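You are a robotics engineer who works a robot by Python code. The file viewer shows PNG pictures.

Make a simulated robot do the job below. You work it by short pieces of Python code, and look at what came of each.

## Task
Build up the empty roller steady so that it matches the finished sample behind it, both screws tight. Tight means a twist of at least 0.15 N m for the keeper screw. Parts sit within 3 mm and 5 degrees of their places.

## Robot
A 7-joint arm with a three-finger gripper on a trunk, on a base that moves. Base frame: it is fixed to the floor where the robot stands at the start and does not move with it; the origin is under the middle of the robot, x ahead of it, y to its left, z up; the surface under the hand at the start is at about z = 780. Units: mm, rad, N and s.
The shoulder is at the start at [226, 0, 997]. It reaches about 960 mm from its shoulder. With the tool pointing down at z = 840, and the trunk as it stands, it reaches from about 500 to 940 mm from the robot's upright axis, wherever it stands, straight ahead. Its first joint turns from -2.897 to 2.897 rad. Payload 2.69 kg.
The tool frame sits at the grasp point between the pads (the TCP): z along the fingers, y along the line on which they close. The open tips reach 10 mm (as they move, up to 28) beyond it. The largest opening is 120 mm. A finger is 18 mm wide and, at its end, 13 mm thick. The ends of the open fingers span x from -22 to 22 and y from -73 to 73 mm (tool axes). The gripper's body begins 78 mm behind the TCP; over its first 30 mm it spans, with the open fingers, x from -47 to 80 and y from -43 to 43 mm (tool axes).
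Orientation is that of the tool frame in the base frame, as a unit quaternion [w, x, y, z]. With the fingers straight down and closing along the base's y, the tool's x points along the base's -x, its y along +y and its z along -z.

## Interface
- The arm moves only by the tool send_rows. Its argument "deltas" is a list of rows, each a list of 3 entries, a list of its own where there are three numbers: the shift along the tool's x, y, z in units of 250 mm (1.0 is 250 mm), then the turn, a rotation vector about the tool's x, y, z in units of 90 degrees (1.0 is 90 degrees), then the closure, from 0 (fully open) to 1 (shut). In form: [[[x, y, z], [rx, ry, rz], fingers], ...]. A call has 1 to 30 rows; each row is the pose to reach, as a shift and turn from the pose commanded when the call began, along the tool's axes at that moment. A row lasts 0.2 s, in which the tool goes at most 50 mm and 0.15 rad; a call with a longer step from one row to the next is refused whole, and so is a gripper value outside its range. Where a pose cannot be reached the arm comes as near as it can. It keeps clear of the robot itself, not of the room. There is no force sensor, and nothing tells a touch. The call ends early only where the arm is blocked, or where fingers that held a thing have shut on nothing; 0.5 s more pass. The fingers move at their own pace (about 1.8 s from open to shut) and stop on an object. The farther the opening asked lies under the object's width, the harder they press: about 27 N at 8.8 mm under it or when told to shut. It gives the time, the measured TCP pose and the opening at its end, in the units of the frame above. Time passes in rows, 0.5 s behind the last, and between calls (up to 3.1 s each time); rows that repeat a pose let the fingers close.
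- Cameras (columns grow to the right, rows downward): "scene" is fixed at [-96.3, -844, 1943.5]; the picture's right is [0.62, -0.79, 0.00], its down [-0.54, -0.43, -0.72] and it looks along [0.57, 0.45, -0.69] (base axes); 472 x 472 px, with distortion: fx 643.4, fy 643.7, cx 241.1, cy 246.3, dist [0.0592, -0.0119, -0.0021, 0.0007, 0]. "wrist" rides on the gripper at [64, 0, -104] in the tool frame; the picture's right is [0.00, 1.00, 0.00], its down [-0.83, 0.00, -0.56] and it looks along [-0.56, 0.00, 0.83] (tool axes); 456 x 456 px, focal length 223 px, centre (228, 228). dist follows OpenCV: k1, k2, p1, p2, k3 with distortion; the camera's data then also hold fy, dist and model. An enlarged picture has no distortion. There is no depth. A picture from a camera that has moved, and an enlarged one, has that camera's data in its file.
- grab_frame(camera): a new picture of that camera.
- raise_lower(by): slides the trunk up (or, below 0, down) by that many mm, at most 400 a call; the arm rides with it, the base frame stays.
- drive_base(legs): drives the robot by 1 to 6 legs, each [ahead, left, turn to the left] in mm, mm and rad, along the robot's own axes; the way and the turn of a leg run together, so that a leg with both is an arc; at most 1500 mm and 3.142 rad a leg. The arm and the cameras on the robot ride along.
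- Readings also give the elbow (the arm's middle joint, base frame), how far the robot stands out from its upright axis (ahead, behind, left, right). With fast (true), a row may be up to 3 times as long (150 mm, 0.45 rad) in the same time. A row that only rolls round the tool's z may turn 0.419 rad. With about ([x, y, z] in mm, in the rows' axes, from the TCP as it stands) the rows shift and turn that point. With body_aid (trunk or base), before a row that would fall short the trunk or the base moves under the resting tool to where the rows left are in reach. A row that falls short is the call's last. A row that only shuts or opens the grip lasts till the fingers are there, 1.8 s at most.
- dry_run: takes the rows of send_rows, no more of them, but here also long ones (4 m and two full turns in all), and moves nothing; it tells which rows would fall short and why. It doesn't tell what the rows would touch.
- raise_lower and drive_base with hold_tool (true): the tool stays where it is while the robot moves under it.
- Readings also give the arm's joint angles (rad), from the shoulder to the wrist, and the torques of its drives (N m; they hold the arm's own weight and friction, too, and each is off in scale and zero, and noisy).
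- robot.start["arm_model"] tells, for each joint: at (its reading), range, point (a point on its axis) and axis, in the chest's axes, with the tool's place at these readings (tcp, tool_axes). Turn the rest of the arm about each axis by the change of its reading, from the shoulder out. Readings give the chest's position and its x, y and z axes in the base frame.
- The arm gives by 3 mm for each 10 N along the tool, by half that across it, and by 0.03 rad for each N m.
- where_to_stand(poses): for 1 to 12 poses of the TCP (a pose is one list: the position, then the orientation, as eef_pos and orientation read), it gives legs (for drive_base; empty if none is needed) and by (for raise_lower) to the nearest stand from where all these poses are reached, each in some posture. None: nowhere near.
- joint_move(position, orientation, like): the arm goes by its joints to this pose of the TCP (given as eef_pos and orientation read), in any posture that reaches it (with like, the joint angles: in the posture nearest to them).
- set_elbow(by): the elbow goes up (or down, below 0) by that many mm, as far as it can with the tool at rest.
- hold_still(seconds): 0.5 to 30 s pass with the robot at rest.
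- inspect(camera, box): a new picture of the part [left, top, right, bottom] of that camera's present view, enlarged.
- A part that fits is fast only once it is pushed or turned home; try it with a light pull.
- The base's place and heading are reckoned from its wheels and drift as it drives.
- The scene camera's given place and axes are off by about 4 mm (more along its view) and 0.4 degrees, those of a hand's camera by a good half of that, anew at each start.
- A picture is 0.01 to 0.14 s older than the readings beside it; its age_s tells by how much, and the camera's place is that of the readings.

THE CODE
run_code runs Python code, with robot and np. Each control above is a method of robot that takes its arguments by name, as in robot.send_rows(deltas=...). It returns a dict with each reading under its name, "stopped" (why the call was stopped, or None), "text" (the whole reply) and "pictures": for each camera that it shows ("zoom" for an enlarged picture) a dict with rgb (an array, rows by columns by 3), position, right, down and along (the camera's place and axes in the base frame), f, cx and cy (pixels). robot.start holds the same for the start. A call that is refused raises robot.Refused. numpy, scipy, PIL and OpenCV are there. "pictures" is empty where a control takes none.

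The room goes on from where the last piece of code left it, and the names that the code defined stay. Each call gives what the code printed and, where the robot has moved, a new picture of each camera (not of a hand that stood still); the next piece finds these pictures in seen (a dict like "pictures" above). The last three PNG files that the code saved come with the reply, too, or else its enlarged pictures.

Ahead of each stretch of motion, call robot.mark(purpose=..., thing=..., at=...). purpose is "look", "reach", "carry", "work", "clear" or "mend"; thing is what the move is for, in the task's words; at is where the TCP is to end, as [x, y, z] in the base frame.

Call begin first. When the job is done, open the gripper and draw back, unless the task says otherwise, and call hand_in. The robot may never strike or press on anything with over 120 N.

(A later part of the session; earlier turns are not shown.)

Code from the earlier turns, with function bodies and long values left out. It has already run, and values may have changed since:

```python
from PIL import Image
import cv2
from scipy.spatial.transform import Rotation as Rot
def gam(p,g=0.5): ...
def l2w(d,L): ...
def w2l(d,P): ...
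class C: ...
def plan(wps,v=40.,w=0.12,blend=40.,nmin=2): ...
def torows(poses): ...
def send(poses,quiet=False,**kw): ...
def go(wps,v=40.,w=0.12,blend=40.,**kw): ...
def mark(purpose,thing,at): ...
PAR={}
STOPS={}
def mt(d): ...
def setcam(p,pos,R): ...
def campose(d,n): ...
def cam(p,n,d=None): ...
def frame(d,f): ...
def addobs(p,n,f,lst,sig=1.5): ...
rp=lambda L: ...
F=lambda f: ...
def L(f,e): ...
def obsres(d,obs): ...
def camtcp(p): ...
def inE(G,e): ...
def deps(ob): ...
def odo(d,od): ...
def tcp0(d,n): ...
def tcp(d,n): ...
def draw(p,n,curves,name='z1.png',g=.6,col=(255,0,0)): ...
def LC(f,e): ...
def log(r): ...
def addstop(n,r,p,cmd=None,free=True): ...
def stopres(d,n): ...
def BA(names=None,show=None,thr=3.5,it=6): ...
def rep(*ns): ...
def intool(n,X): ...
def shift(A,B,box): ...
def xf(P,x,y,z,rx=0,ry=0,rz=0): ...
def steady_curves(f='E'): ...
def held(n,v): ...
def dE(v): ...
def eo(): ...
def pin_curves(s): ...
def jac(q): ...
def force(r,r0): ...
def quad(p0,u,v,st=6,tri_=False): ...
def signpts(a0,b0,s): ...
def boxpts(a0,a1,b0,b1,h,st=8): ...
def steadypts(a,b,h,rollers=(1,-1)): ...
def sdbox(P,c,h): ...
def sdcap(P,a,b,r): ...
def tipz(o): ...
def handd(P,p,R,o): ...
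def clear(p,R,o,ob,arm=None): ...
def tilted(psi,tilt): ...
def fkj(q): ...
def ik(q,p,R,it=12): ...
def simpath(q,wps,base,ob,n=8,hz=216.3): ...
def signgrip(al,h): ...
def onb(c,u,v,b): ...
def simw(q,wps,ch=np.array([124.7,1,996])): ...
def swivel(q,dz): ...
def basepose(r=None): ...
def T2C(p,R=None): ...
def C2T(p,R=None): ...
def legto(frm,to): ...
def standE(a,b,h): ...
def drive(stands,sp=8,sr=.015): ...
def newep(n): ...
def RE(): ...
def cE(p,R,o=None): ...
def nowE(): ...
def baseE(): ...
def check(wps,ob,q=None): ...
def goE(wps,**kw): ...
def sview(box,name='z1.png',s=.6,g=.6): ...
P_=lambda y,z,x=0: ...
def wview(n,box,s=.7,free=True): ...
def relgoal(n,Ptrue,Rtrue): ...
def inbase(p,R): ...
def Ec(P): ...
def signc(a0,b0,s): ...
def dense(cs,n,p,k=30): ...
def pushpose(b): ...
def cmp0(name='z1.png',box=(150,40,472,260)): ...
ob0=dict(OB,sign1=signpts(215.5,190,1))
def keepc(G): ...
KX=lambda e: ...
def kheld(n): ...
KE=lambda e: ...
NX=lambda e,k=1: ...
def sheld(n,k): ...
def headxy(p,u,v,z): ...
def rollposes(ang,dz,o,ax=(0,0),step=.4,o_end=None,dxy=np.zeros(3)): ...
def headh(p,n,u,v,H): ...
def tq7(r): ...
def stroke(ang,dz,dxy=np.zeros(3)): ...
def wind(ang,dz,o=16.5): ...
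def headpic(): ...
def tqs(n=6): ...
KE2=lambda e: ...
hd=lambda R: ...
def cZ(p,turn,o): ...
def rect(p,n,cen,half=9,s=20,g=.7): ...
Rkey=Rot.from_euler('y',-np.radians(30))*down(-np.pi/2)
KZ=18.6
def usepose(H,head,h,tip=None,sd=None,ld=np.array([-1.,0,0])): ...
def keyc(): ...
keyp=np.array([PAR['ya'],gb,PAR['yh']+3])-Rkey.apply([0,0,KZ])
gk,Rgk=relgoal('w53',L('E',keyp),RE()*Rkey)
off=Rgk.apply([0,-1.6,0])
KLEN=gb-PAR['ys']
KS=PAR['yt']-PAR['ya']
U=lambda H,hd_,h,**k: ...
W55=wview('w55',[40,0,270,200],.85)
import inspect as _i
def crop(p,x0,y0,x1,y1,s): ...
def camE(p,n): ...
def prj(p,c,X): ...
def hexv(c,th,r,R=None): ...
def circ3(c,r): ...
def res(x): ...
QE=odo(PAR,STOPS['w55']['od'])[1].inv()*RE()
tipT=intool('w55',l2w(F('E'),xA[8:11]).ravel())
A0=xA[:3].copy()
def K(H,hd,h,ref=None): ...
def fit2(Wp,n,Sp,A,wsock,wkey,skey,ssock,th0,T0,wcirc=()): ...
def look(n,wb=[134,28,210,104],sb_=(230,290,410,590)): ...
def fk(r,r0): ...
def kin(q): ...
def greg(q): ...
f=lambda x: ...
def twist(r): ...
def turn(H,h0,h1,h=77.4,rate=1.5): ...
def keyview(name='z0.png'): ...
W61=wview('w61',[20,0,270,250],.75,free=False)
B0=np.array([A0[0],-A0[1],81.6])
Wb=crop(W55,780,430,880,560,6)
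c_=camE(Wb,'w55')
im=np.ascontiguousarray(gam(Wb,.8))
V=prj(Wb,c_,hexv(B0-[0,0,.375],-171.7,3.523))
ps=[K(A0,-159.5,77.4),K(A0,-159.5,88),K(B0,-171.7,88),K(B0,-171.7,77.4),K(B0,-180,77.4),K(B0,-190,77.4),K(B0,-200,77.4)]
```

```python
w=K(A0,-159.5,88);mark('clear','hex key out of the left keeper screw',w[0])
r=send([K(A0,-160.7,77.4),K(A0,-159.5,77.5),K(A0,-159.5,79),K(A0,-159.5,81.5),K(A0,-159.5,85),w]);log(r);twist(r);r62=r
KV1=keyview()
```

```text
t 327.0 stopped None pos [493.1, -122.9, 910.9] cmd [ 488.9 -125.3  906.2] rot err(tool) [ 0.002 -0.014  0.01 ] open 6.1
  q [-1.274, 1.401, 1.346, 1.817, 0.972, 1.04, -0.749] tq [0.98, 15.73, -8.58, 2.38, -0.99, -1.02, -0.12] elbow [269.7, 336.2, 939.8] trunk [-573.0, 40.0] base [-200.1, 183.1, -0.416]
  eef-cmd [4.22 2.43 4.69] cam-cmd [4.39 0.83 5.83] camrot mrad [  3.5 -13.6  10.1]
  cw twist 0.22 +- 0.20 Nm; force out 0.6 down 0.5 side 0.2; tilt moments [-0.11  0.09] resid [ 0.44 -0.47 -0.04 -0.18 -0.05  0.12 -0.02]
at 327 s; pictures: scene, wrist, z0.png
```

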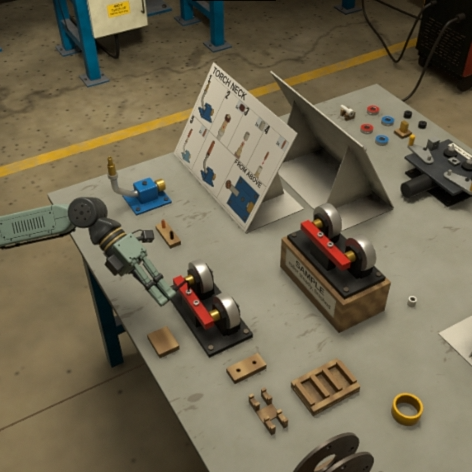

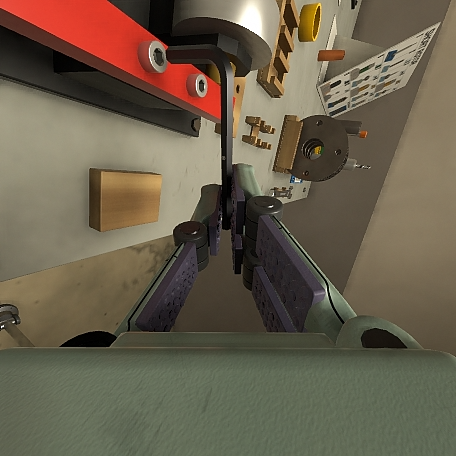

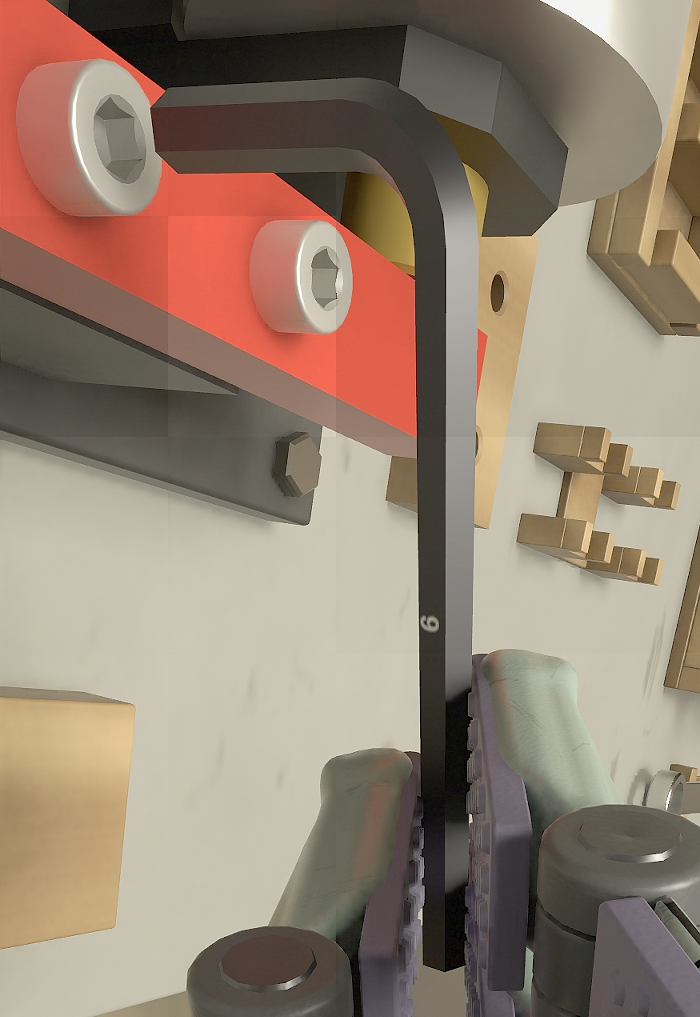

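```python
W62,S62=look('w62',wb=[125,28,201,104])
```

```text
at 327 s; pictures: z0.png, z1.png
```

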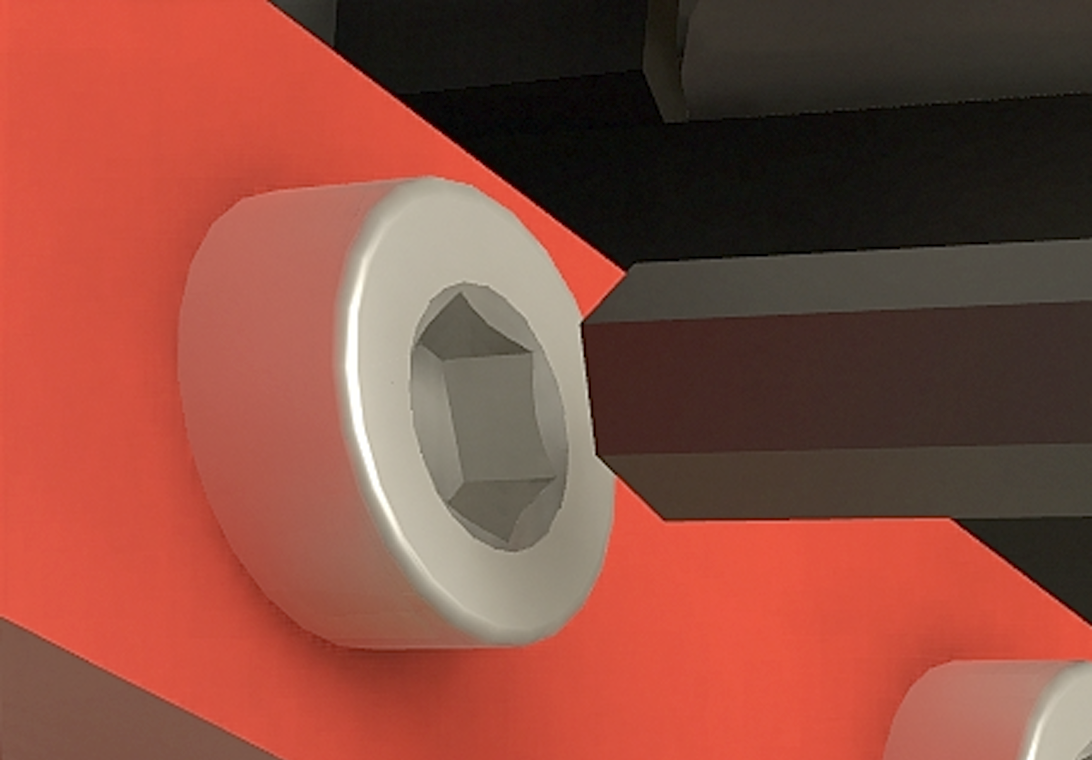

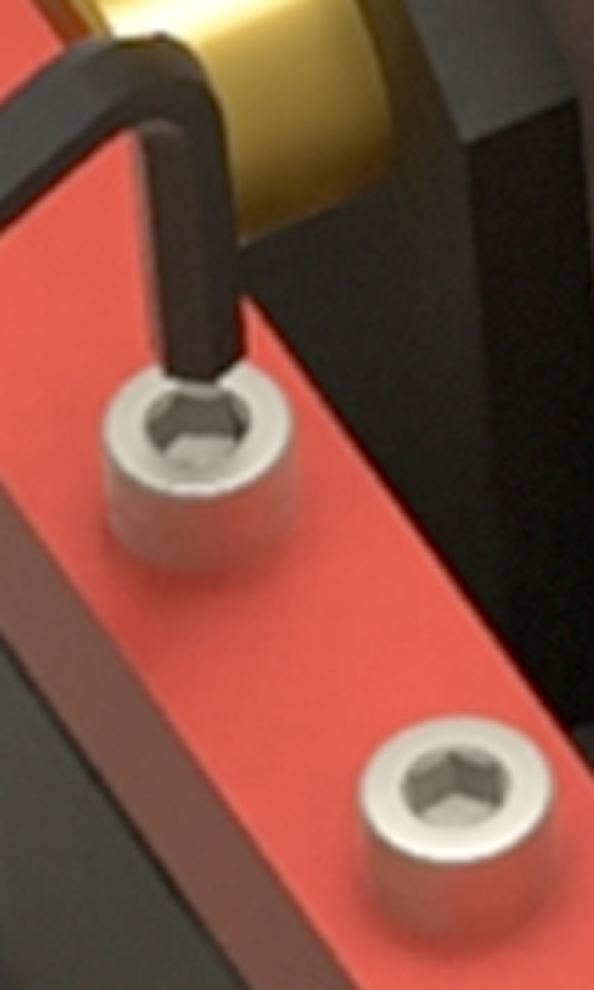

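```python
x=fit2(W62,'w62',S62,A0,[(3,(461,291)),(2,(533,351)),(1,(555,478)),(0,(508,543))],[(3,(634,264)),(4,(581,324)),(5,(597,455)),(0,(664,520))],[(5,(150,343)),(0,(166,376)),(1,(214,382)),(2,(246,354))],(198.7,424),-159,np.r_[A0[:2],88],
  wcirc=[(465,282),(436,294),(415,330),(409,385),(420,445),(450,510),(480,540),(512,551),(545,536),(564,495),(568,450),(555,385),(525,322),(495,291)])
```

```text
T [-34.15  19.02  88.92] T-A [0.46 0.05 7.36] [0.04 0.07 0.07] key -158.8 sock -156.5 [-1.2 -1.3 -4.4 19.2]
[ 0.1 -0.3  0.3  1.8 -0.4  0.9 -1.4  0.2 -0.8 -0.4 -0.  -0.1 -0.8 -0.5 -0.6 -0.4  0.2 -0.  -0.2 -1.4 -1.3 -0.7  0.1 -0.1 -0.5 -0.3 -0.  -0.2  0.6
  0.4 -0.9 -0.3 -0.9  0.8  0.1  0.5  1.1 -0.4  0.3 -0.3  0.2  0.   0.5  2.5]
at 327 s; pictures: none, as the robot has not moved
```

```python
REF=dict(p=C.p.copy(),R=C.R,T=x[:3]-[.1,0,.3],hd=-159.0)
w=K(B0,-171.7,83.0);mark('reach','right keeper screw with the hex key',w[0])
r=go([K(B0+[0,3,0],-171.2,86.5),w],v=11,w=.07,blend=5);log(r);twist(r);r63=r
W63,S63=look('w63',sb_=(270,350,450,620))
```

```text
t 328.4 stopped None pos [483.2, -142.1, 905.0] cmd [ 479.1 -144.6  900.6] rot err(tool) [-0.003 -0.009  0.002] open 6.1
  q [-1.155, 1.379, 1.319, 1.684, 0.885, 1.211, -0.574] tq [0.43, 16.47, -8.14, 2.88, -1.12, -1.01, -0.11] elbow [295.0, 307.4, 933.7] trunk [-573.0, 40.0] base [-200.1, 183.1, -0.416]
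  eef-cmd [4.11 2.48 4.41] cam-cmd [4.09 0.73 5.44] camrot mrad [-2.7 -8.9  3.3]
  cw twist -0.07 +- 0.21 Nm; force out 0.3 down 1.5 side 0.2; tilt moments [-0.27 -0.15] resid [-0.11 -0.91  0.27 -0.09  0.07 -0.09 -0.01]
at 328 s; pictures: scene, wrist, z0.png, z1.png
```

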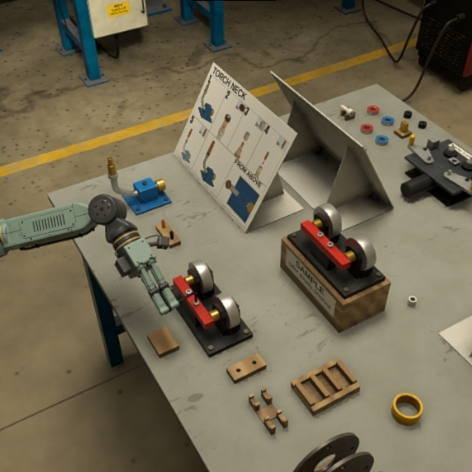

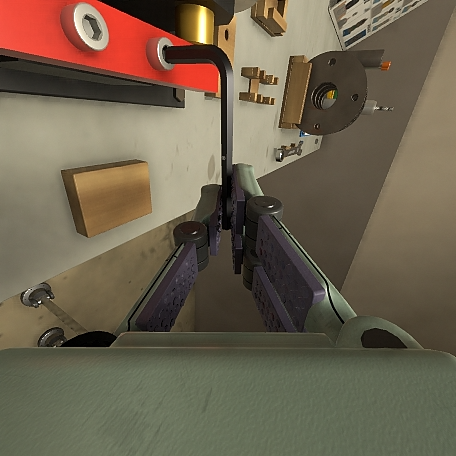

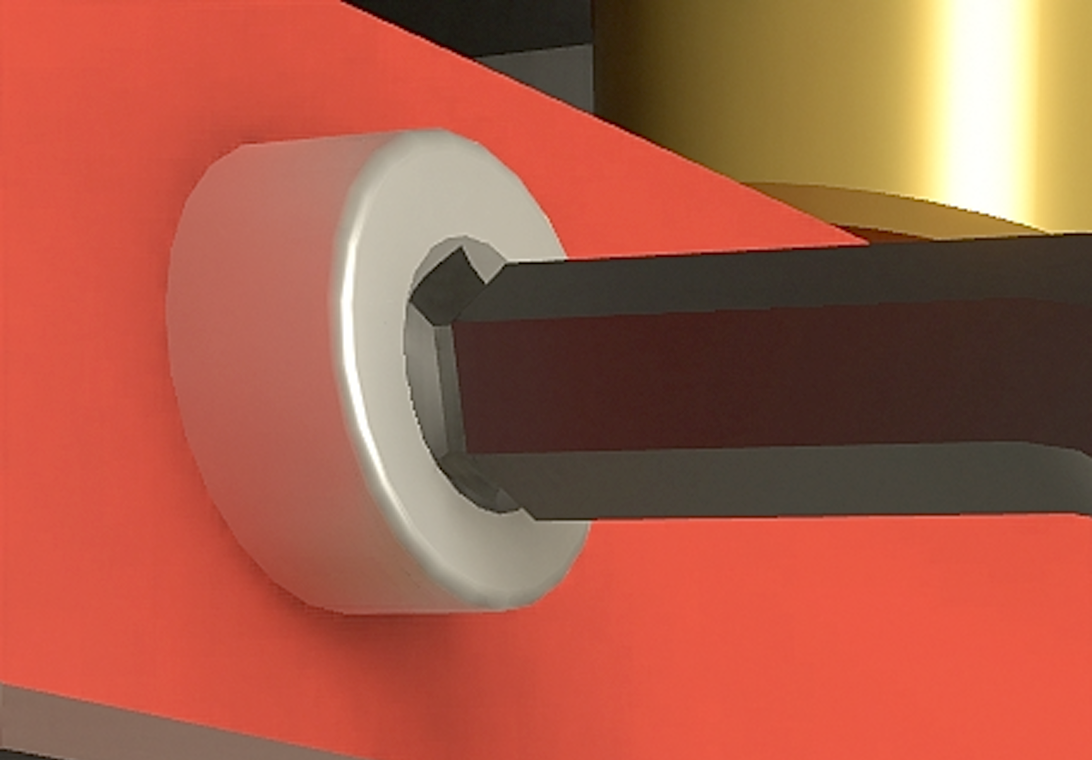

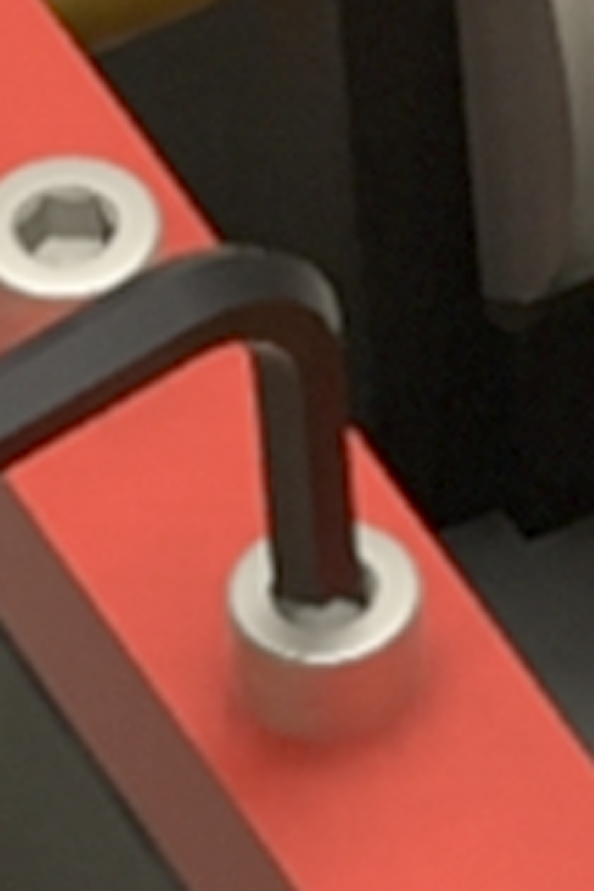

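```python
x=fit2(W63,'w63',S63,B0,[(3,(462,246))],[(3,(507,263)),(4,(452,323)),(5,(467,454)),(0,(535,520))],[(0,(277,594)),(1,(322,607)),(2,(362,585))],(325,589),-171.7,np.r_[B0[:2],83],
  wcirc=[(462,236),(432,246),(411,283),(403,340),(414,405),(440,465),(475,502),(500,513),(492,243)])
```

```text
T [-35.18 -18.7   83.48] T-A [-0.57  0.27  1.88] [0.04 0.08 0.08] key -171.0 sock -171.9 [ -1.1  -1.6 -19.8   3.3]
[-0.4 -0.5 -0.9  0.4  0.4  0.7 -0.2 -0.6 -1.  -0.   0.7 -0.5 -0.2 -0.  -0.2  0.6 -0.3  0.4 -0.3 -1.8  0.7 -0.5  1.   0.3 -0.5  1.  -0.6 -0.3  0.1
  0.2 -0.2]
at 328 s; pictures: none, as the robot has not moved
```

```python
REF=dict(p=C.p.copy(),R=C.R,T=x[:3].copy(),hd=-171.2)
w=K(B0,-171.7,77.7);mark('work','hex key into the right keeper screw',w[0])
r=send([K(B0,-171.7,h) for h in(82.8,82,81.2,80.2,79,77.7)]);log(r);twist(r);r64=r
W64,S64=look('w64',sb_=(270,350,450,620))
```

```text
t 330.0 stopped None pos [483.6, -141.5, 898.6] cmd [ 479.8 -144.5  894.8] rot err(tool) [-0.001 -0.009  0.003] open 6.1
  q [-1.152, 1.368, 1.326, 1.676, 0.887, 1.218, -0.557] tq [0.47, 16.58, -8.46, 2.96, -1.18, -0.96, -0.05] elbow [296.9, 302.4, 931.1] trunk [-573.0, 40.0] base [-200.1, 183.1, -0.416]
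  eef-cmd [3.8  2.99 3.79] cam-cmd [4.6  0.   4.23] camrot mrad [-1. -9.  4.]
  cw twist 0.06 +- 0.21 Nm; force out 0.4 down 1.1 side -0.0; tilt moments [-0.28 -0.12] resid [-0.07 -0.87 -0.07 -0.14  0.03 -0.07  0.05]
at 330 s; pictures: scene, wrist, z0.png, z1.png
```

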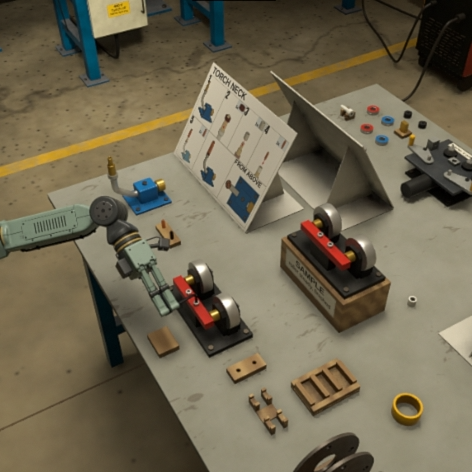

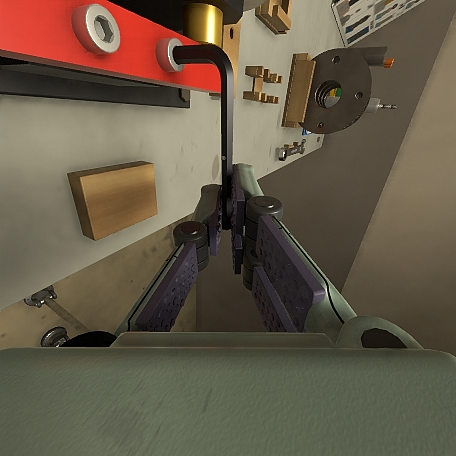

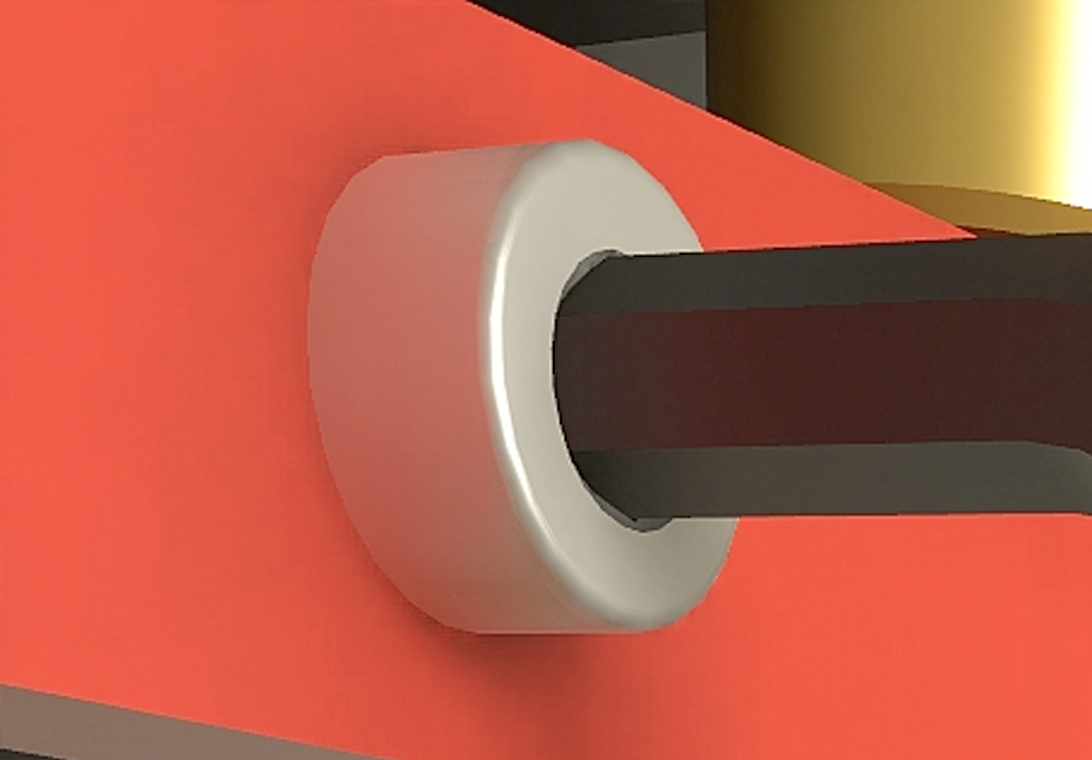

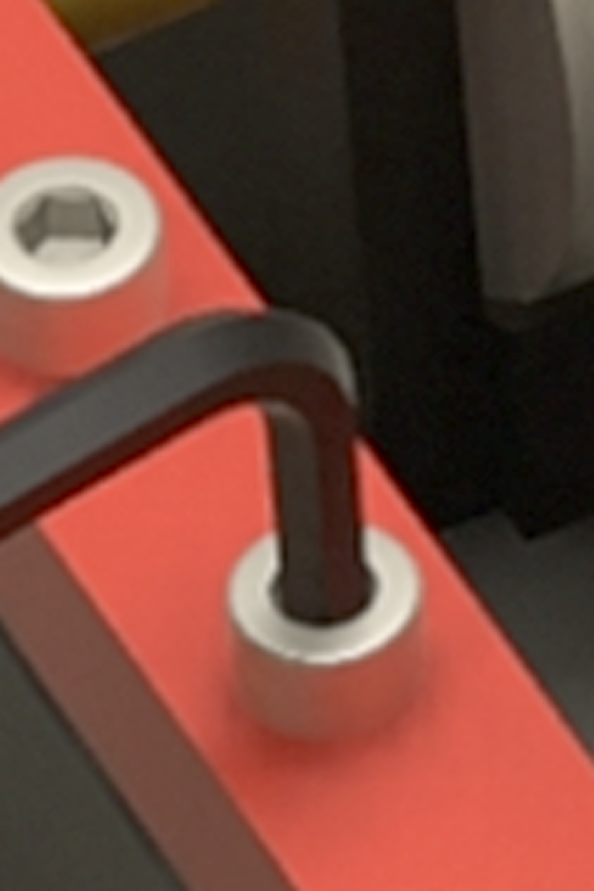

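```python
mark('work','tighten right keeper screw with the hex key',K(B0,-179.7,77.7)[0])
r65=turn(B0,-171.7,-179.7,h=77.7);KV1=keyview()
```

```text
t 331.6 stopped None pos [488.3, -133.8, 899.0] cmd [ 485.3 -135.7  894.8] rot err(tool) [-0.004 -0.01  -0.001] open 6.6
  q [-1.084, 1.374, 1.302, 1.539, 0.826, 1.379, -0.429] tq [-1.68, 17.72, -8.05, 2.99, -1.13, -0.06, 0.16] elbow [310.9, 284.2, 933.9] trunk [-573.0, 40.0] base [-200.1, 183.1, -0.416]
  eef-cmd [3.04 1.86 4.19] cam-cmd [3.12 0.08 5.12] camrot mrad [-1.2 -7.3 -1.8]
  cw twist 0.42 +- 0.23 Nm; force out -1.8 down 1.7 side -3.6; tilt moments [-0.5  -0.35] resid [-2.22 -0.91  0.13 -0.29  0.25  0.64  0.26]
at 332 s; pictures: scene, wrist, z0.png
```

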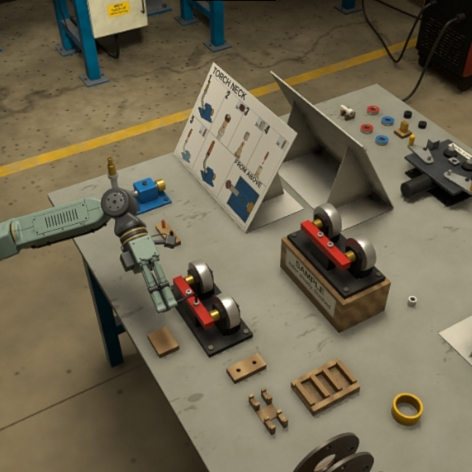

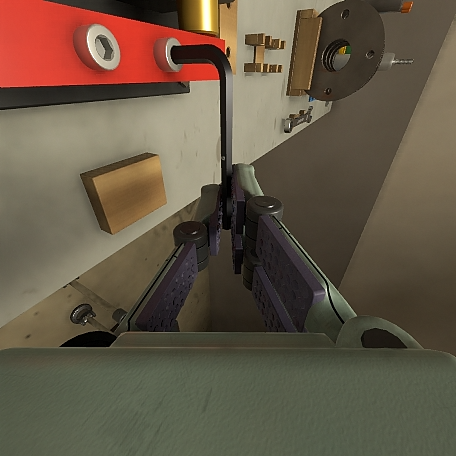

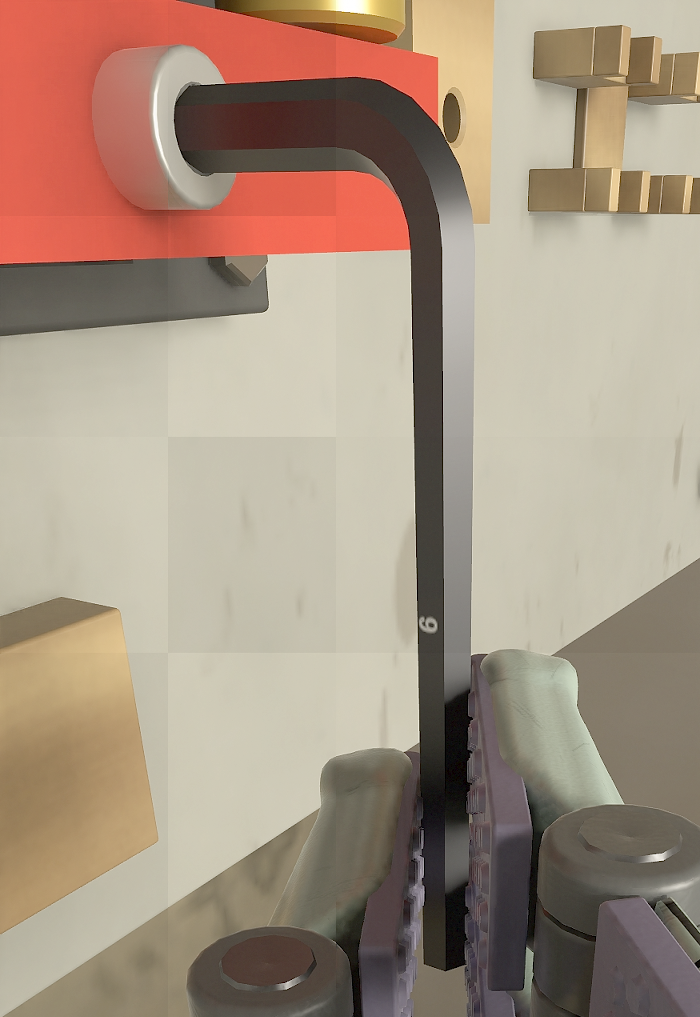

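```python
mark('work','tighten right keeper screw with the hex key',K(B0,-181,77.7)[0])
r66=turn(B0,-179.7,-181,h=77.7);KV1=keyview()
```

```text
t 332.4 stopped None pos [490.4, -132.3, 899.6] cmd [ 486.3 -134.3  894.8] rot err(tool) [-0.002 -0.007 -0.001] open 6.6
  q [-1.07, 1.375, 1.3, 1.517, 0.817, 1.403, -0.408] tq [-0.32, 18.35, -8.37, 2.04, -0.96, -0.56, 0.21] elbow [311.7, 279.7, 932.3] trunk [-573.0, 40.0] base [-200.1, 183.2, -0.416]
  eef-cmd [4.14 2.   4.79] cam-cmd [3.32 0.39 4.74] camrot mrad [-1.  -8.8 -3.6]
  cw twist 0.84 +- 0.23 Nm; force out 2.4 down 1.2 side -2.9; tilt moments [-0.32  0.01] resid [-0.86 -0.47 -0.23 -1.27  0.44  0.11  0.31]
at 332 s; pictures: scene, wrist, z0.png
```

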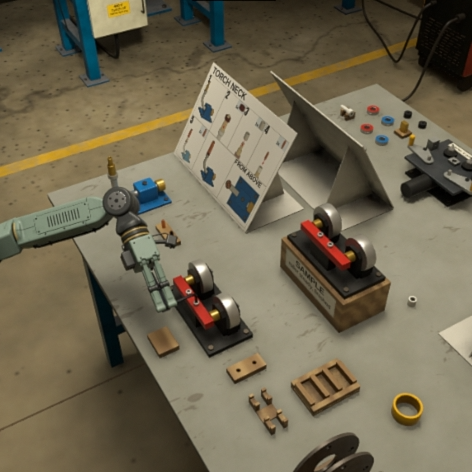

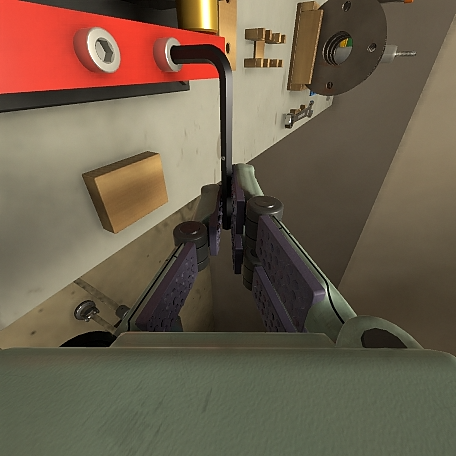

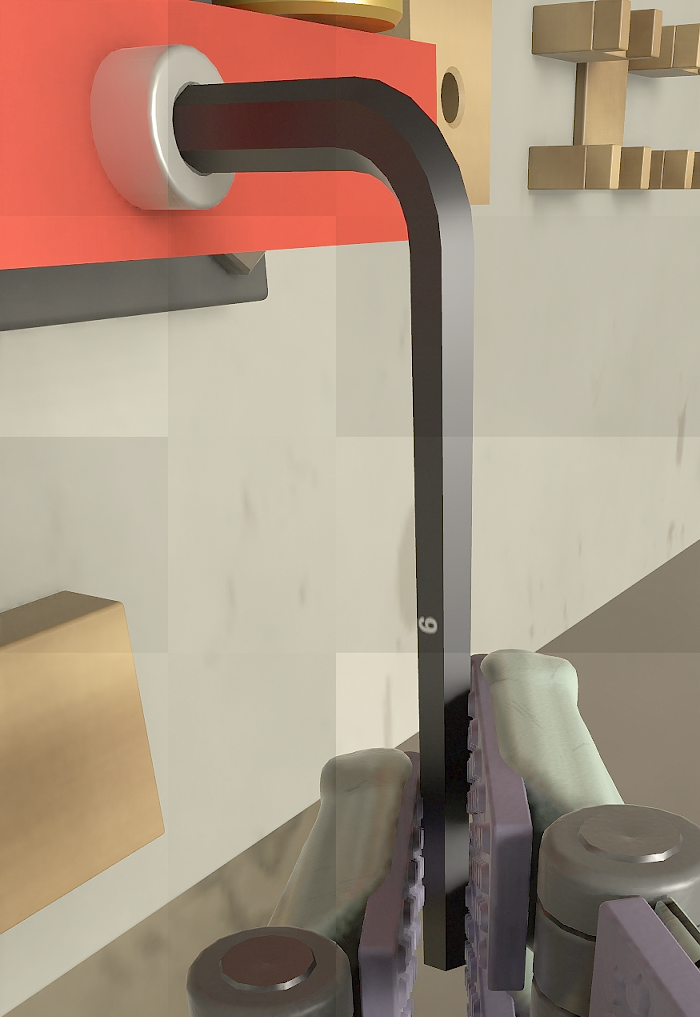

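```python
w=K(B0,-178,90);mark('clear','hex key out of the right keeper screw',w[0])
r=send([K(B0,-179.5,77.7),K(B0,-178,77.8),K(B0,-178,79.3),K(B0,-178,82),K(B0,-178,86),w]);log(r);twist(r);r67=r
W67,S67=look('w67',wb=[125,28,201,104],sb_=(270,350,450,620))
print(keyp,Rkey.as_matrix().round(3),gk,Rgk.as_quat(),nowE()[0])
```

```text
t 333.9 stopped None pos [488.0, -134.5, 909.9] cmd [ 484.  -137.5  907.1] rot err(tool) [ 0.002 -0.014  0.009] open 6.3
  q [-1.093, 1.389, 1.292, 1.56, 0.826, 1.36, -0.457] tq [0.71, 17.57, -8.2, 2.95, -1.42, -0.7, -0.09] elbow [305.7, 291.2, 936.1] trunk [-573.0, 40.0] base [-200.1, 183.1, -0.416]
  eef-cmd [4.01 2.97 2.79] cam-cmd [4.87 1.53 4.94] camrot mrad [  2.2 -14.6   9.1]
  cw twist 0.13 +- 0.22 Nm; force out 0.3 down 1.1 side 0.0; tilt moments [-0.29 -0.01] resid [ 0.17 -0.88  0.03 -0.15 -0.07  0.05  0.01]
[-151.037   28.629   34.487] [[ 0.    -0.866  0.5  ]
 [-1.    -0.     0.   ]
 [ 0.    -0.5   -0.866]] [458.116 -87.879 810.233] [ 0.533 -0.806  0.216 -0.142] [-107.232   -5.836  130.677]
at 334 s; pictures: scene, wrist, z0.png, z1.png
```

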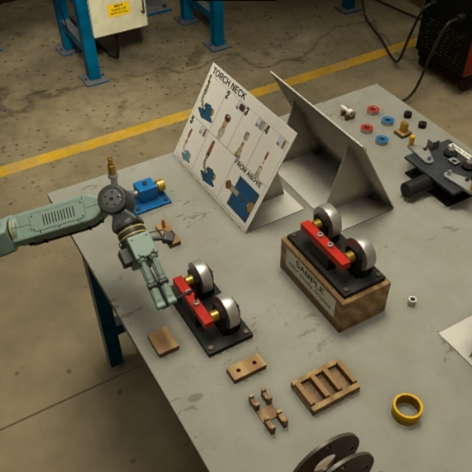

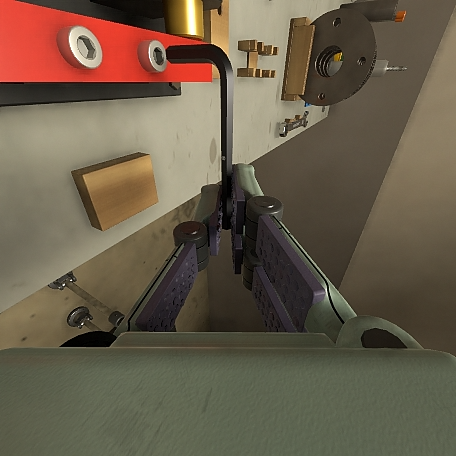

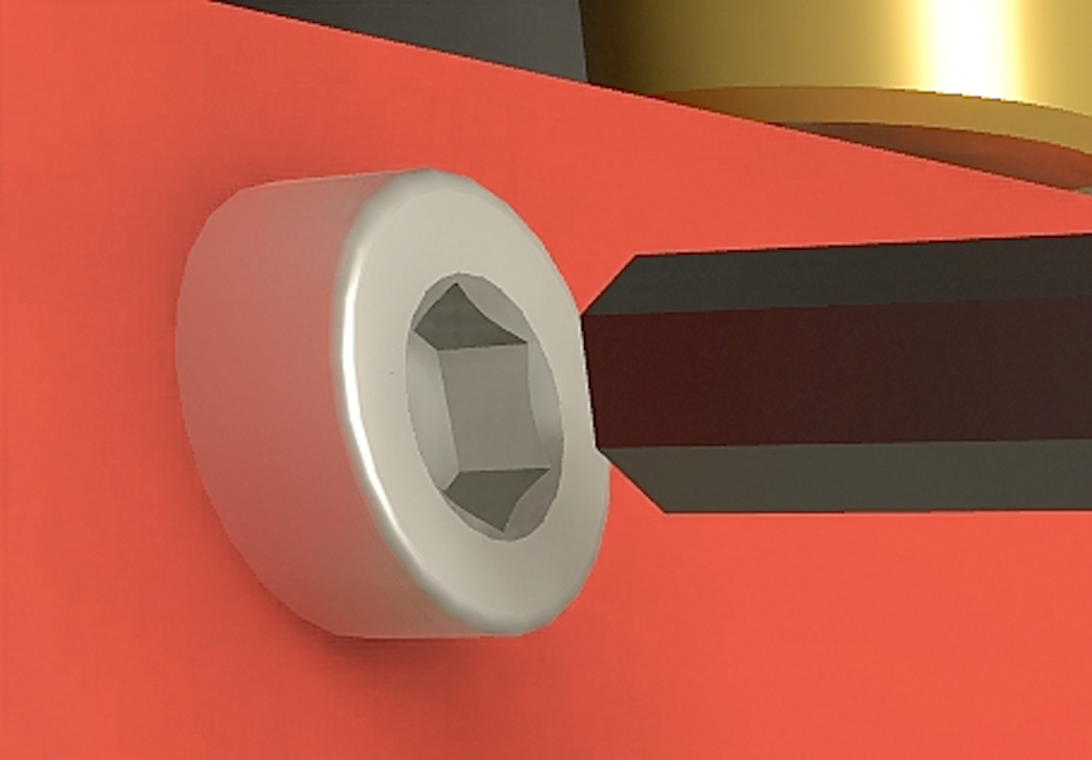

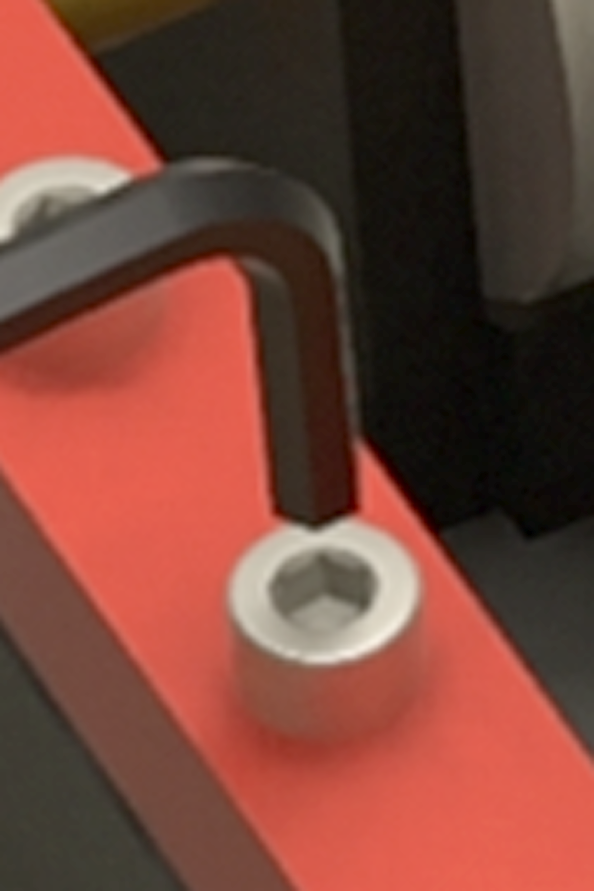

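```python
x=fit2(W67,'w67',S67,B0,[(3,(457,282)),(2,(528,342)),(1,(551,468)),(0,(503,533))],[(3,(636,256)),(4,(581,316)),(5,(597,447)),(0,(665,513))],[(0,(276,513)),(1,(315,529)),(2,(358,511))],(325,589),-175,np.r_[B0[:2],89],
  wcirc=[(460,272),(432,284),(411,320),(405,375),(416,435),(446,500),(476,531),(507,541),(540,526),(560,485),(564,440),(551,375),(521,312),(491,282)])
print({k:round(PAR[k],2) for k in 'ya ye ys yt yh y1 y2 y3 y4'.split()},off,KLEN,KZ,KS)
print('tip in tool now',intool('w67',l2w(F('E'),x[:3]).ravel()),tipT)
print('tip at put pose',keyp+Rkey.apply(tipT),'axis',keyp+Rkey.apply([0,0,KZ]),keyp+Rkey.apply([KLEN,0,KZ]))
for n in ('w53',): print(n,STOPS[n]['cmd'][0],STOPS[n]['r']['joint angles'],STOPS[n]['r']['opening'])
print(cE(keyp,Rkey)[0],gk,(cE(keyp,Rkey)[1].inv()*Rgk).as_rotvec())
```

```text
T [-34.33 -17.94  90.13] T-A [0.28 1.04 8.53] [0.03 0.08 0.07] key -178.2 sock -174.3 [ -1.3  -1.6 -32.   19.1]
[-0.6 -0.7  0.1  0.6 -0.4  0.3 -0.6  0.7 -0.8 -0.3  0.1 -0.1 -0.9 -0.9 -0.9 -1.2 -0.4  0.1 -0.  -1.2 -1.2 -1.1 -0.3 -1.1 -0.2 -0.8  0.2  0.3  0.5
  1.  -2.8  0.1  0.   1.2  1.1 -0.3  0.8 -0.5  0.1  0.5  0.6  0.7]
{'ya': -141.74, 'ye': 47.44, 'ys': -44.08, 'yt': -109.21, 'yh': 15.37, 'y1': -152.09, 'y2': -102.55, 'y3': -59.79, 'y4': 4.65} [ 1.276 -0.543  0.799] 72.71822960493677 18.6 32.54097634017302
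tip in tool now [ 73.645 -26.639  30.535] [ 72.832 -28.158  33.666]
tip at put pose [-109.818  -44.203   19.41 ] axis [-141.737   28.629   18.379] [-141.737  -44.09    18.379]
w53 [444.108 -81.938 838.086] [-1.236, 1.787, 1.511, 2.302, 1.85, 1.23, 0.41] 14.1
[457.794 -88.273 810.916] [458.116 -87.879 810.233] [-0.001 -0.005 -0.011]
at 334 s; pictures: none, as the robot has not moved
```

```python
p0,R0=nowE()
mid=R0*Rot.from_rotvec((R0.inv()*Rkey).as_rotvec()*.15)
wE=[(p0+[-22,6,8],mid,6),(keyp+[-4,0,50],Rkey,6),(keyp+[0,0,4],Rkey,6)]
print(check(wE,ob0))
wps=[cE(wE[0][0],wE[0][1],0),(gk+QE.apply([-4,0,50]),Rgk,0),(gk+[0,0,4],Rgk,0)]
ps=plan(wps,v=25,w=.13,blend=20);print(len(ps))
for p,R,o in ps:
    P,Q=C2T(p+eo(),R);P=w2l(F('E'),P)[0];Q=RE().inv()*Q
    print(P.round(0),'tip',(P+Q.apply(tipT)).round(0),'bend',(P+Q.apply([KLEN,0,KZ])).round(0))
print(robot.dry_run(deltas=torows(ps))['text'])
```

```text
[-129.    0.  139.] q [-1.09  1.47  1.27  1.6   0.91  1.45 -0.31] err 0.0 elb [-444.  310.  188.] [(63, 'pair/keeper'), (63, 'single/keeper'), (71, 'body/keeper'), (72, 'camera/steady'), (73, 'single/steady')]
[-155.   29.   84.] q [-1.19  1.7   1.41  2.24  1.83  1.36  0.47] err 0.0 elb [-478.  326.  266.] [(53, 'pair/table'), (63, 'single/table'), (77, 'single/keeper'), (81, 'single/steady'), (83, 'pair/keeper')]
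[-151.   29.   38.] q [-1.19  1.65  1.52  2.25  1.95  1.32  0.44] err 0.1 elb [-474.  327.  243.] [(7, 'pair/table'), (17, 'single/table'), (67, 'single/steady'), (78, 'single/keeper'), (83, 'pair/steady')]
[-1.186  1.65   1.52   2.248  1.946  1.318  0.443]
20
[-111.   -5.  132.] tip [-37. -19.  92.] bend [-38. -21. 124.]
[-118.   -3.  135.] tip [-43. -19.  99.] bend [-46. -23. 130.]
[-126.   -1.  137.] tip [-50. -20. 105.] bend [-56. -26. 136.]
[-131.    2.  136.] tip [-54. -21. 108.] bend [-62. -29. 138.]
[-132.    4.  132.] tip [-55. -23. 108.] bend [-67. -32. 136.]
[-134.    6.  128.] tip [-58. -25. 107.] bend [-72. -35. 134.]
[-136.    8.  124.] tip [-61. -27. 106.] bend [-77. -38. 131.]
[-138.   10.  120.] tip [-64. -29. 105.] bend [-83. -41. 128.]
[-140.   12.  116.] tip [-68. -32. 103.] bend [-90. -43. 124.]
[-142.   14.  112.] tip [-72. -34. 101.] bend [-96. -45. 119.]
[-144.   16.  108.] tip [-77. -36.  98.] bend [-103.  -47.  113.]
[-145.   18.  104.] tip [-83. -38.  95.] bend [-110.  -48.  107.]
[-147.   20.  100.] tip [-88. -40.  91.] bend [-117.  -48.  101.]
[-149.   23.   96.] tip [-94. -41.  86.] bend [-124.  -48.   93.]
[-151.   25.   92.] tip [-100.  -42.   81.] bend [-131.  -47.   86.]
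[-153.   27.   88.] tip [-106.  -43.   76.] bend [-138.  -46.   77.]
[-154.   29.   81.] tip [-111.  -43.   67.] bend [-143.  -44.   67.]
[-153.   29.   62.] tip [-111.  -43.   47.] bend [-143.  -44.   46.]
[-152.   29.   46.] tip [-110.  -43.   31.] bend [-141.  -44.   30.]
[-151.   29.   38.] tip [-109.  -43.   23.] bend [-141.  -44.   22.]
every row is in reach
at 334 s; pictures: scene, wrist
```

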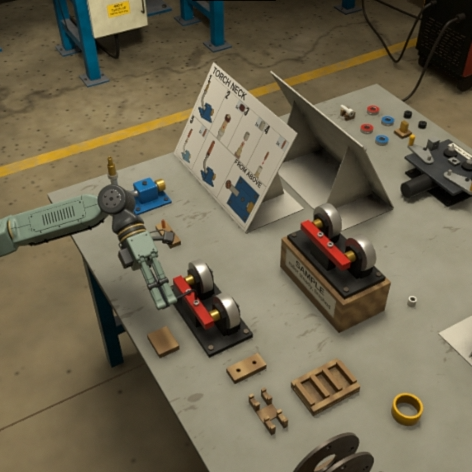

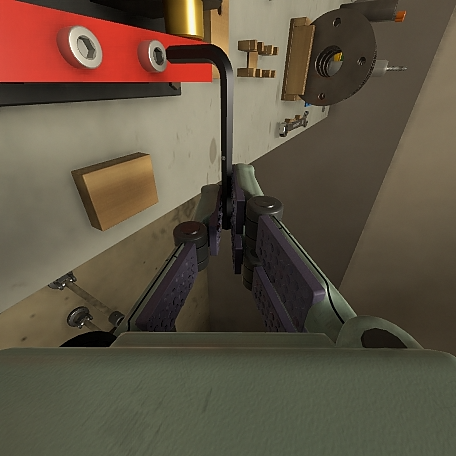

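```python
mark('carry','hex key back to its block',gk)
r=send(ps+[(gk+[0,0,1.2],Rgk,0),(gk,Rgk,0)]);log(r);twist(r);r68=r
W68=wview('w68',[110,20,330,270],.7);Image.fromarray(gam(W68,.6)).save('z0.png')
S68=sview([115,280,194,359],s=1.7)
```

```text
t 338.6 stopped None pos [461.2, -84.6, 815.7] cmd [458.1 -87.9 810.2] rot err(tool) [-0.005  0.009  0.008] open 6.3
  q [-1.197, 1.648, 1.531, 2.264, 1.953, 1.309, 0.436] tq [0.1, 12.85, -7.49, 1.01, 0.88, -0.53, -0.16] elbow [287.4, 320.0, 1022.9] trunk [-573.0, 40.0] base [-200.1, 183.1, -0.416]
  eef-cmd [3.08 3.28 5.47] cam-cmd [4.92 1.67 4.99] camrot mrad [-2.7  9.5  7. ]
  cw twist -0.04 +- 0.12 Nm; force out -0.1 down 0.1 side 0.1; tilt moments [-0.12 -0.21] resid [-0.44 -0.41 -0.15  0.36  0.07 -0.08 -0.06]
at 339 s; pictures: scene, wrist, z0.png, z1.png
```

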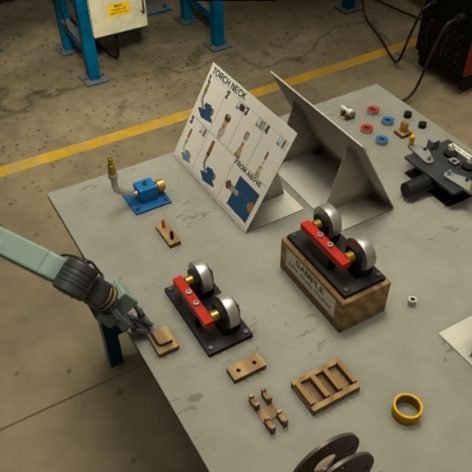

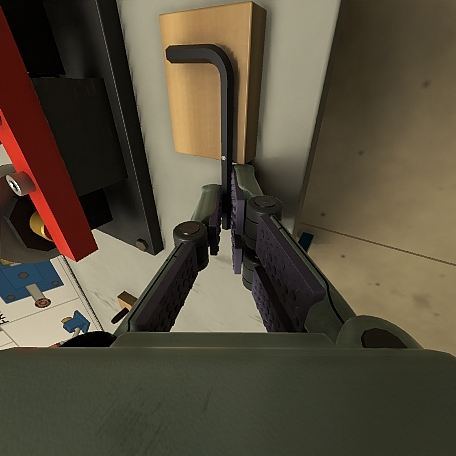

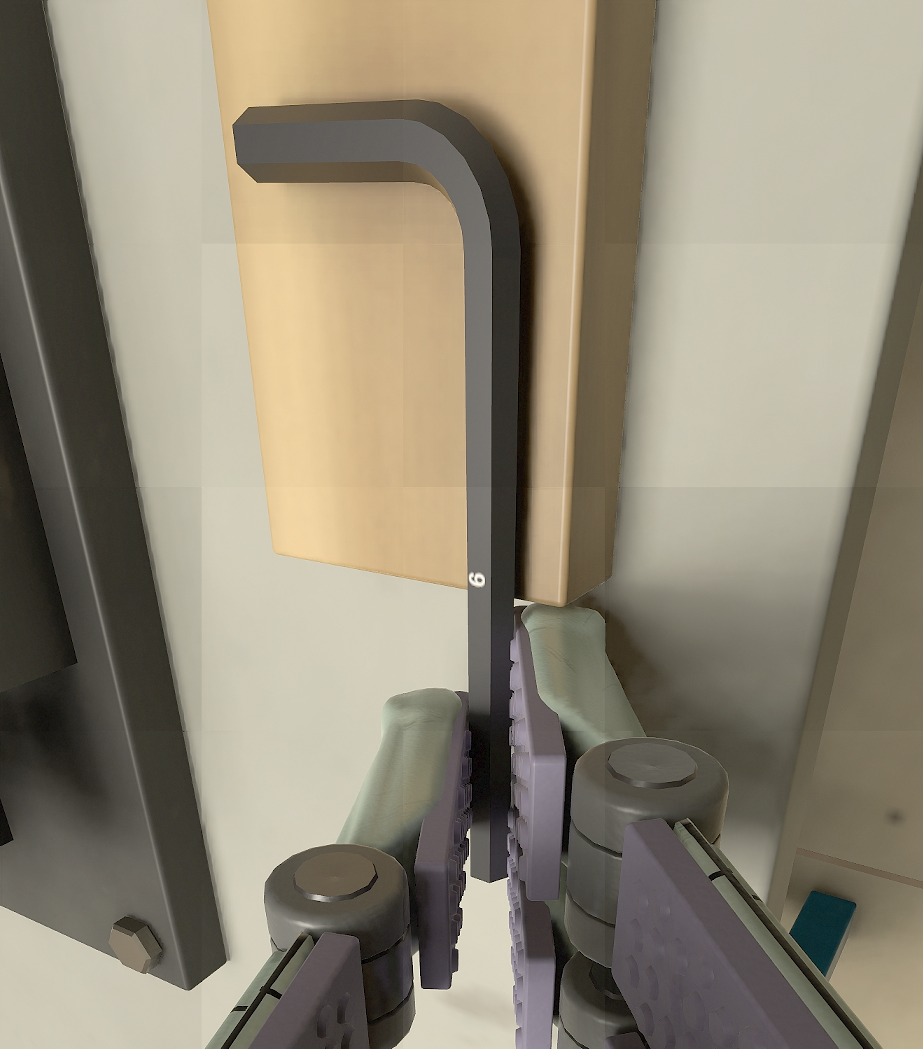

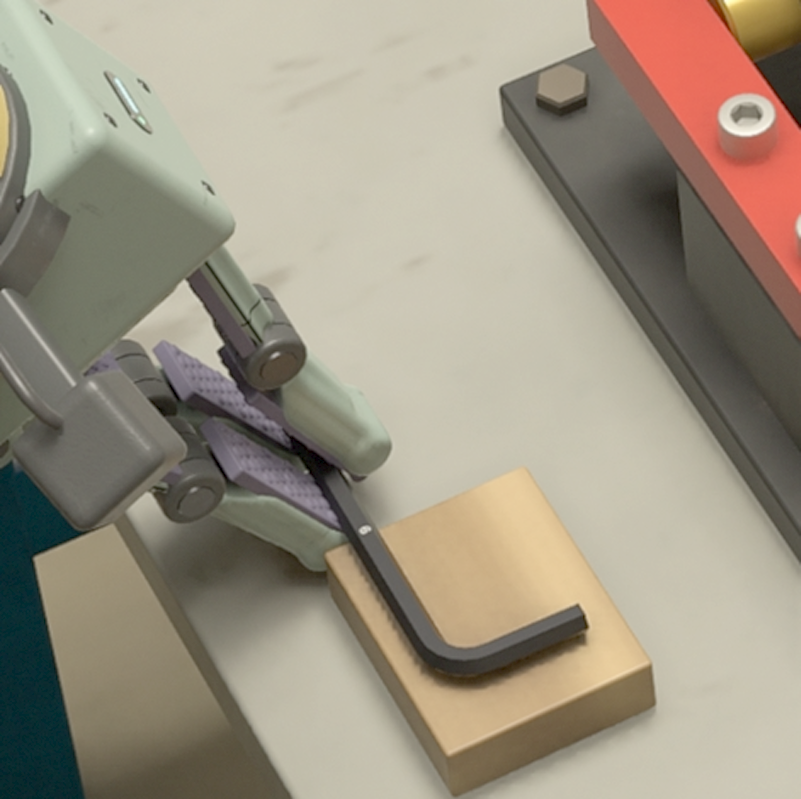

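```python
addobs(W68,'w68','E',[('y1,y4,yh',(564,606)),('y2,y4,yh',(273,553)),('y1,y4,0',(612,577)),('-ba,bb,bh',(131,942))])
BA(names=['w68_'+c for c in('x','y','z','rx','ry','rz')],show='w68_')
print(held('w68',[0,0,0]),held('w68',[24,0,KZ-.4]),held('w68',[KLEN,0,KZ-1.6]),held('w68',tipT+[.5,0,-1.6]),PAR['yh']+3)
print(Rgk.inv().apply(off))
```

```text
w68_x=0.85(0.22), w68_y=-0.44(0.12), w68_z=-0.11(0.29), w68_rx=0.0014(0.0013), w68_ry=-0.0009(0.0014), w68_rz=-0.0003(0.0013) rms 1.25
  outlier w68 -ba,bb,bh [-1.4  6.3]
[[-151.823   29.239   34.091]] [[-142.747    5.181   18.404]] [[-143.268  -43.533   19.669]] [[-111.345  -44.094   20.58 ]] 18.371923097358724
[ 0.  -1.6 -0. ]
at 339 s; pictures: none, as the robot has not moved
```

```python
zb=-Rgk.apply([0,0,1]);end=gk+zb*130+[0,0,40]
print(check([(keyp+Rkey.apply([0,0,-35]),Rkey,14),(keyp+Rkey.apply([0,0,-130])+[0,0,40],Rkey,90)],ob0))
mark('clear','hex key on its block',end)
C0=(C.p.copy(),C.R,C.o);C.o=13
ps=[(gk,Rgk,13)]+plan([(gk+zb*35+off*.5,None,14),(end,None,80)],v=20,blend=15);C.o=C0[2]
t=robot.dry_run(deltas=torows(ps))['text'];print(t)
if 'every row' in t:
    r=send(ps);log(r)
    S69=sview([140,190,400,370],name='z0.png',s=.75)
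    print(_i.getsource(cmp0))
```

```text
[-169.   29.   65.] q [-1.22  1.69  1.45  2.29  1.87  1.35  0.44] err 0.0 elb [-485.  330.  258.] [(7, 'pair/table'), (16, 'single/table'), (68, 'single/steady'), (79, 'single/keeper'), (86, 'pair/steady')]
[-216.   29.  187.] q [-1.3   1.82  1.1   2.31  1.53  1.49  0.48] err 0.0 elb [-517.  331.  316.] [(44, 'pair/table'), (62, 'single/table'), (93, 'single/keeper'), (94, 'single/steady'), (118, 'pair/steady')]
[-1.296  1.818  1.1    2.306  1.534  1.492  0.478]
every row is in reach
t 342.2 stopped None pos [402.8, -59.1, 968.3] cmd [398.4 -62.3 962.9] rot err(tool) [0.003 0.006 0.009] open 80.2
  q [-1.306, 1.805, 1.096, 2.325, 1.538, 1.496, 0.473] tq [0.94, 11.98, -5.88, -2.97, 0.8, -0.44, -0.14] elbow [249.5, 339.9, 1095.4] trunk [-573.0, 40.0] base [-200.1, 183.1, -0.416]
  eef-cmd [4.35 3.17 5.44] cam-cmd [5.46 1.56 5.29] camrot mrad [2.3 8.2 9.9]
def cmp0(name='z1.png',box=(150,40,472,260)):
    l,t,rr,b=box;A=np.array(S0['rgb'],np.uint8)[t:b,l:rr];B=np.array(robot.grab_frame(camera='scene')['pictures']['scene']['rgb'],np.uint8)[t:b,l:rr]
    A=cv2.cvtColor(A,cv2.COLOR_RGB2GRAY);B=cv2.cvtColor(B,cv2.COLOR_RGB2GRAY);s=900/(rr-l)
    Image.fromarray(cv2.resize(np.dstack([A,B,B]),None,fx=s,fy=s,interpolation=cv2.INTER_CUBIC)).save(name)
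at 342 s; pictures: scene, wrist, z0.png
```

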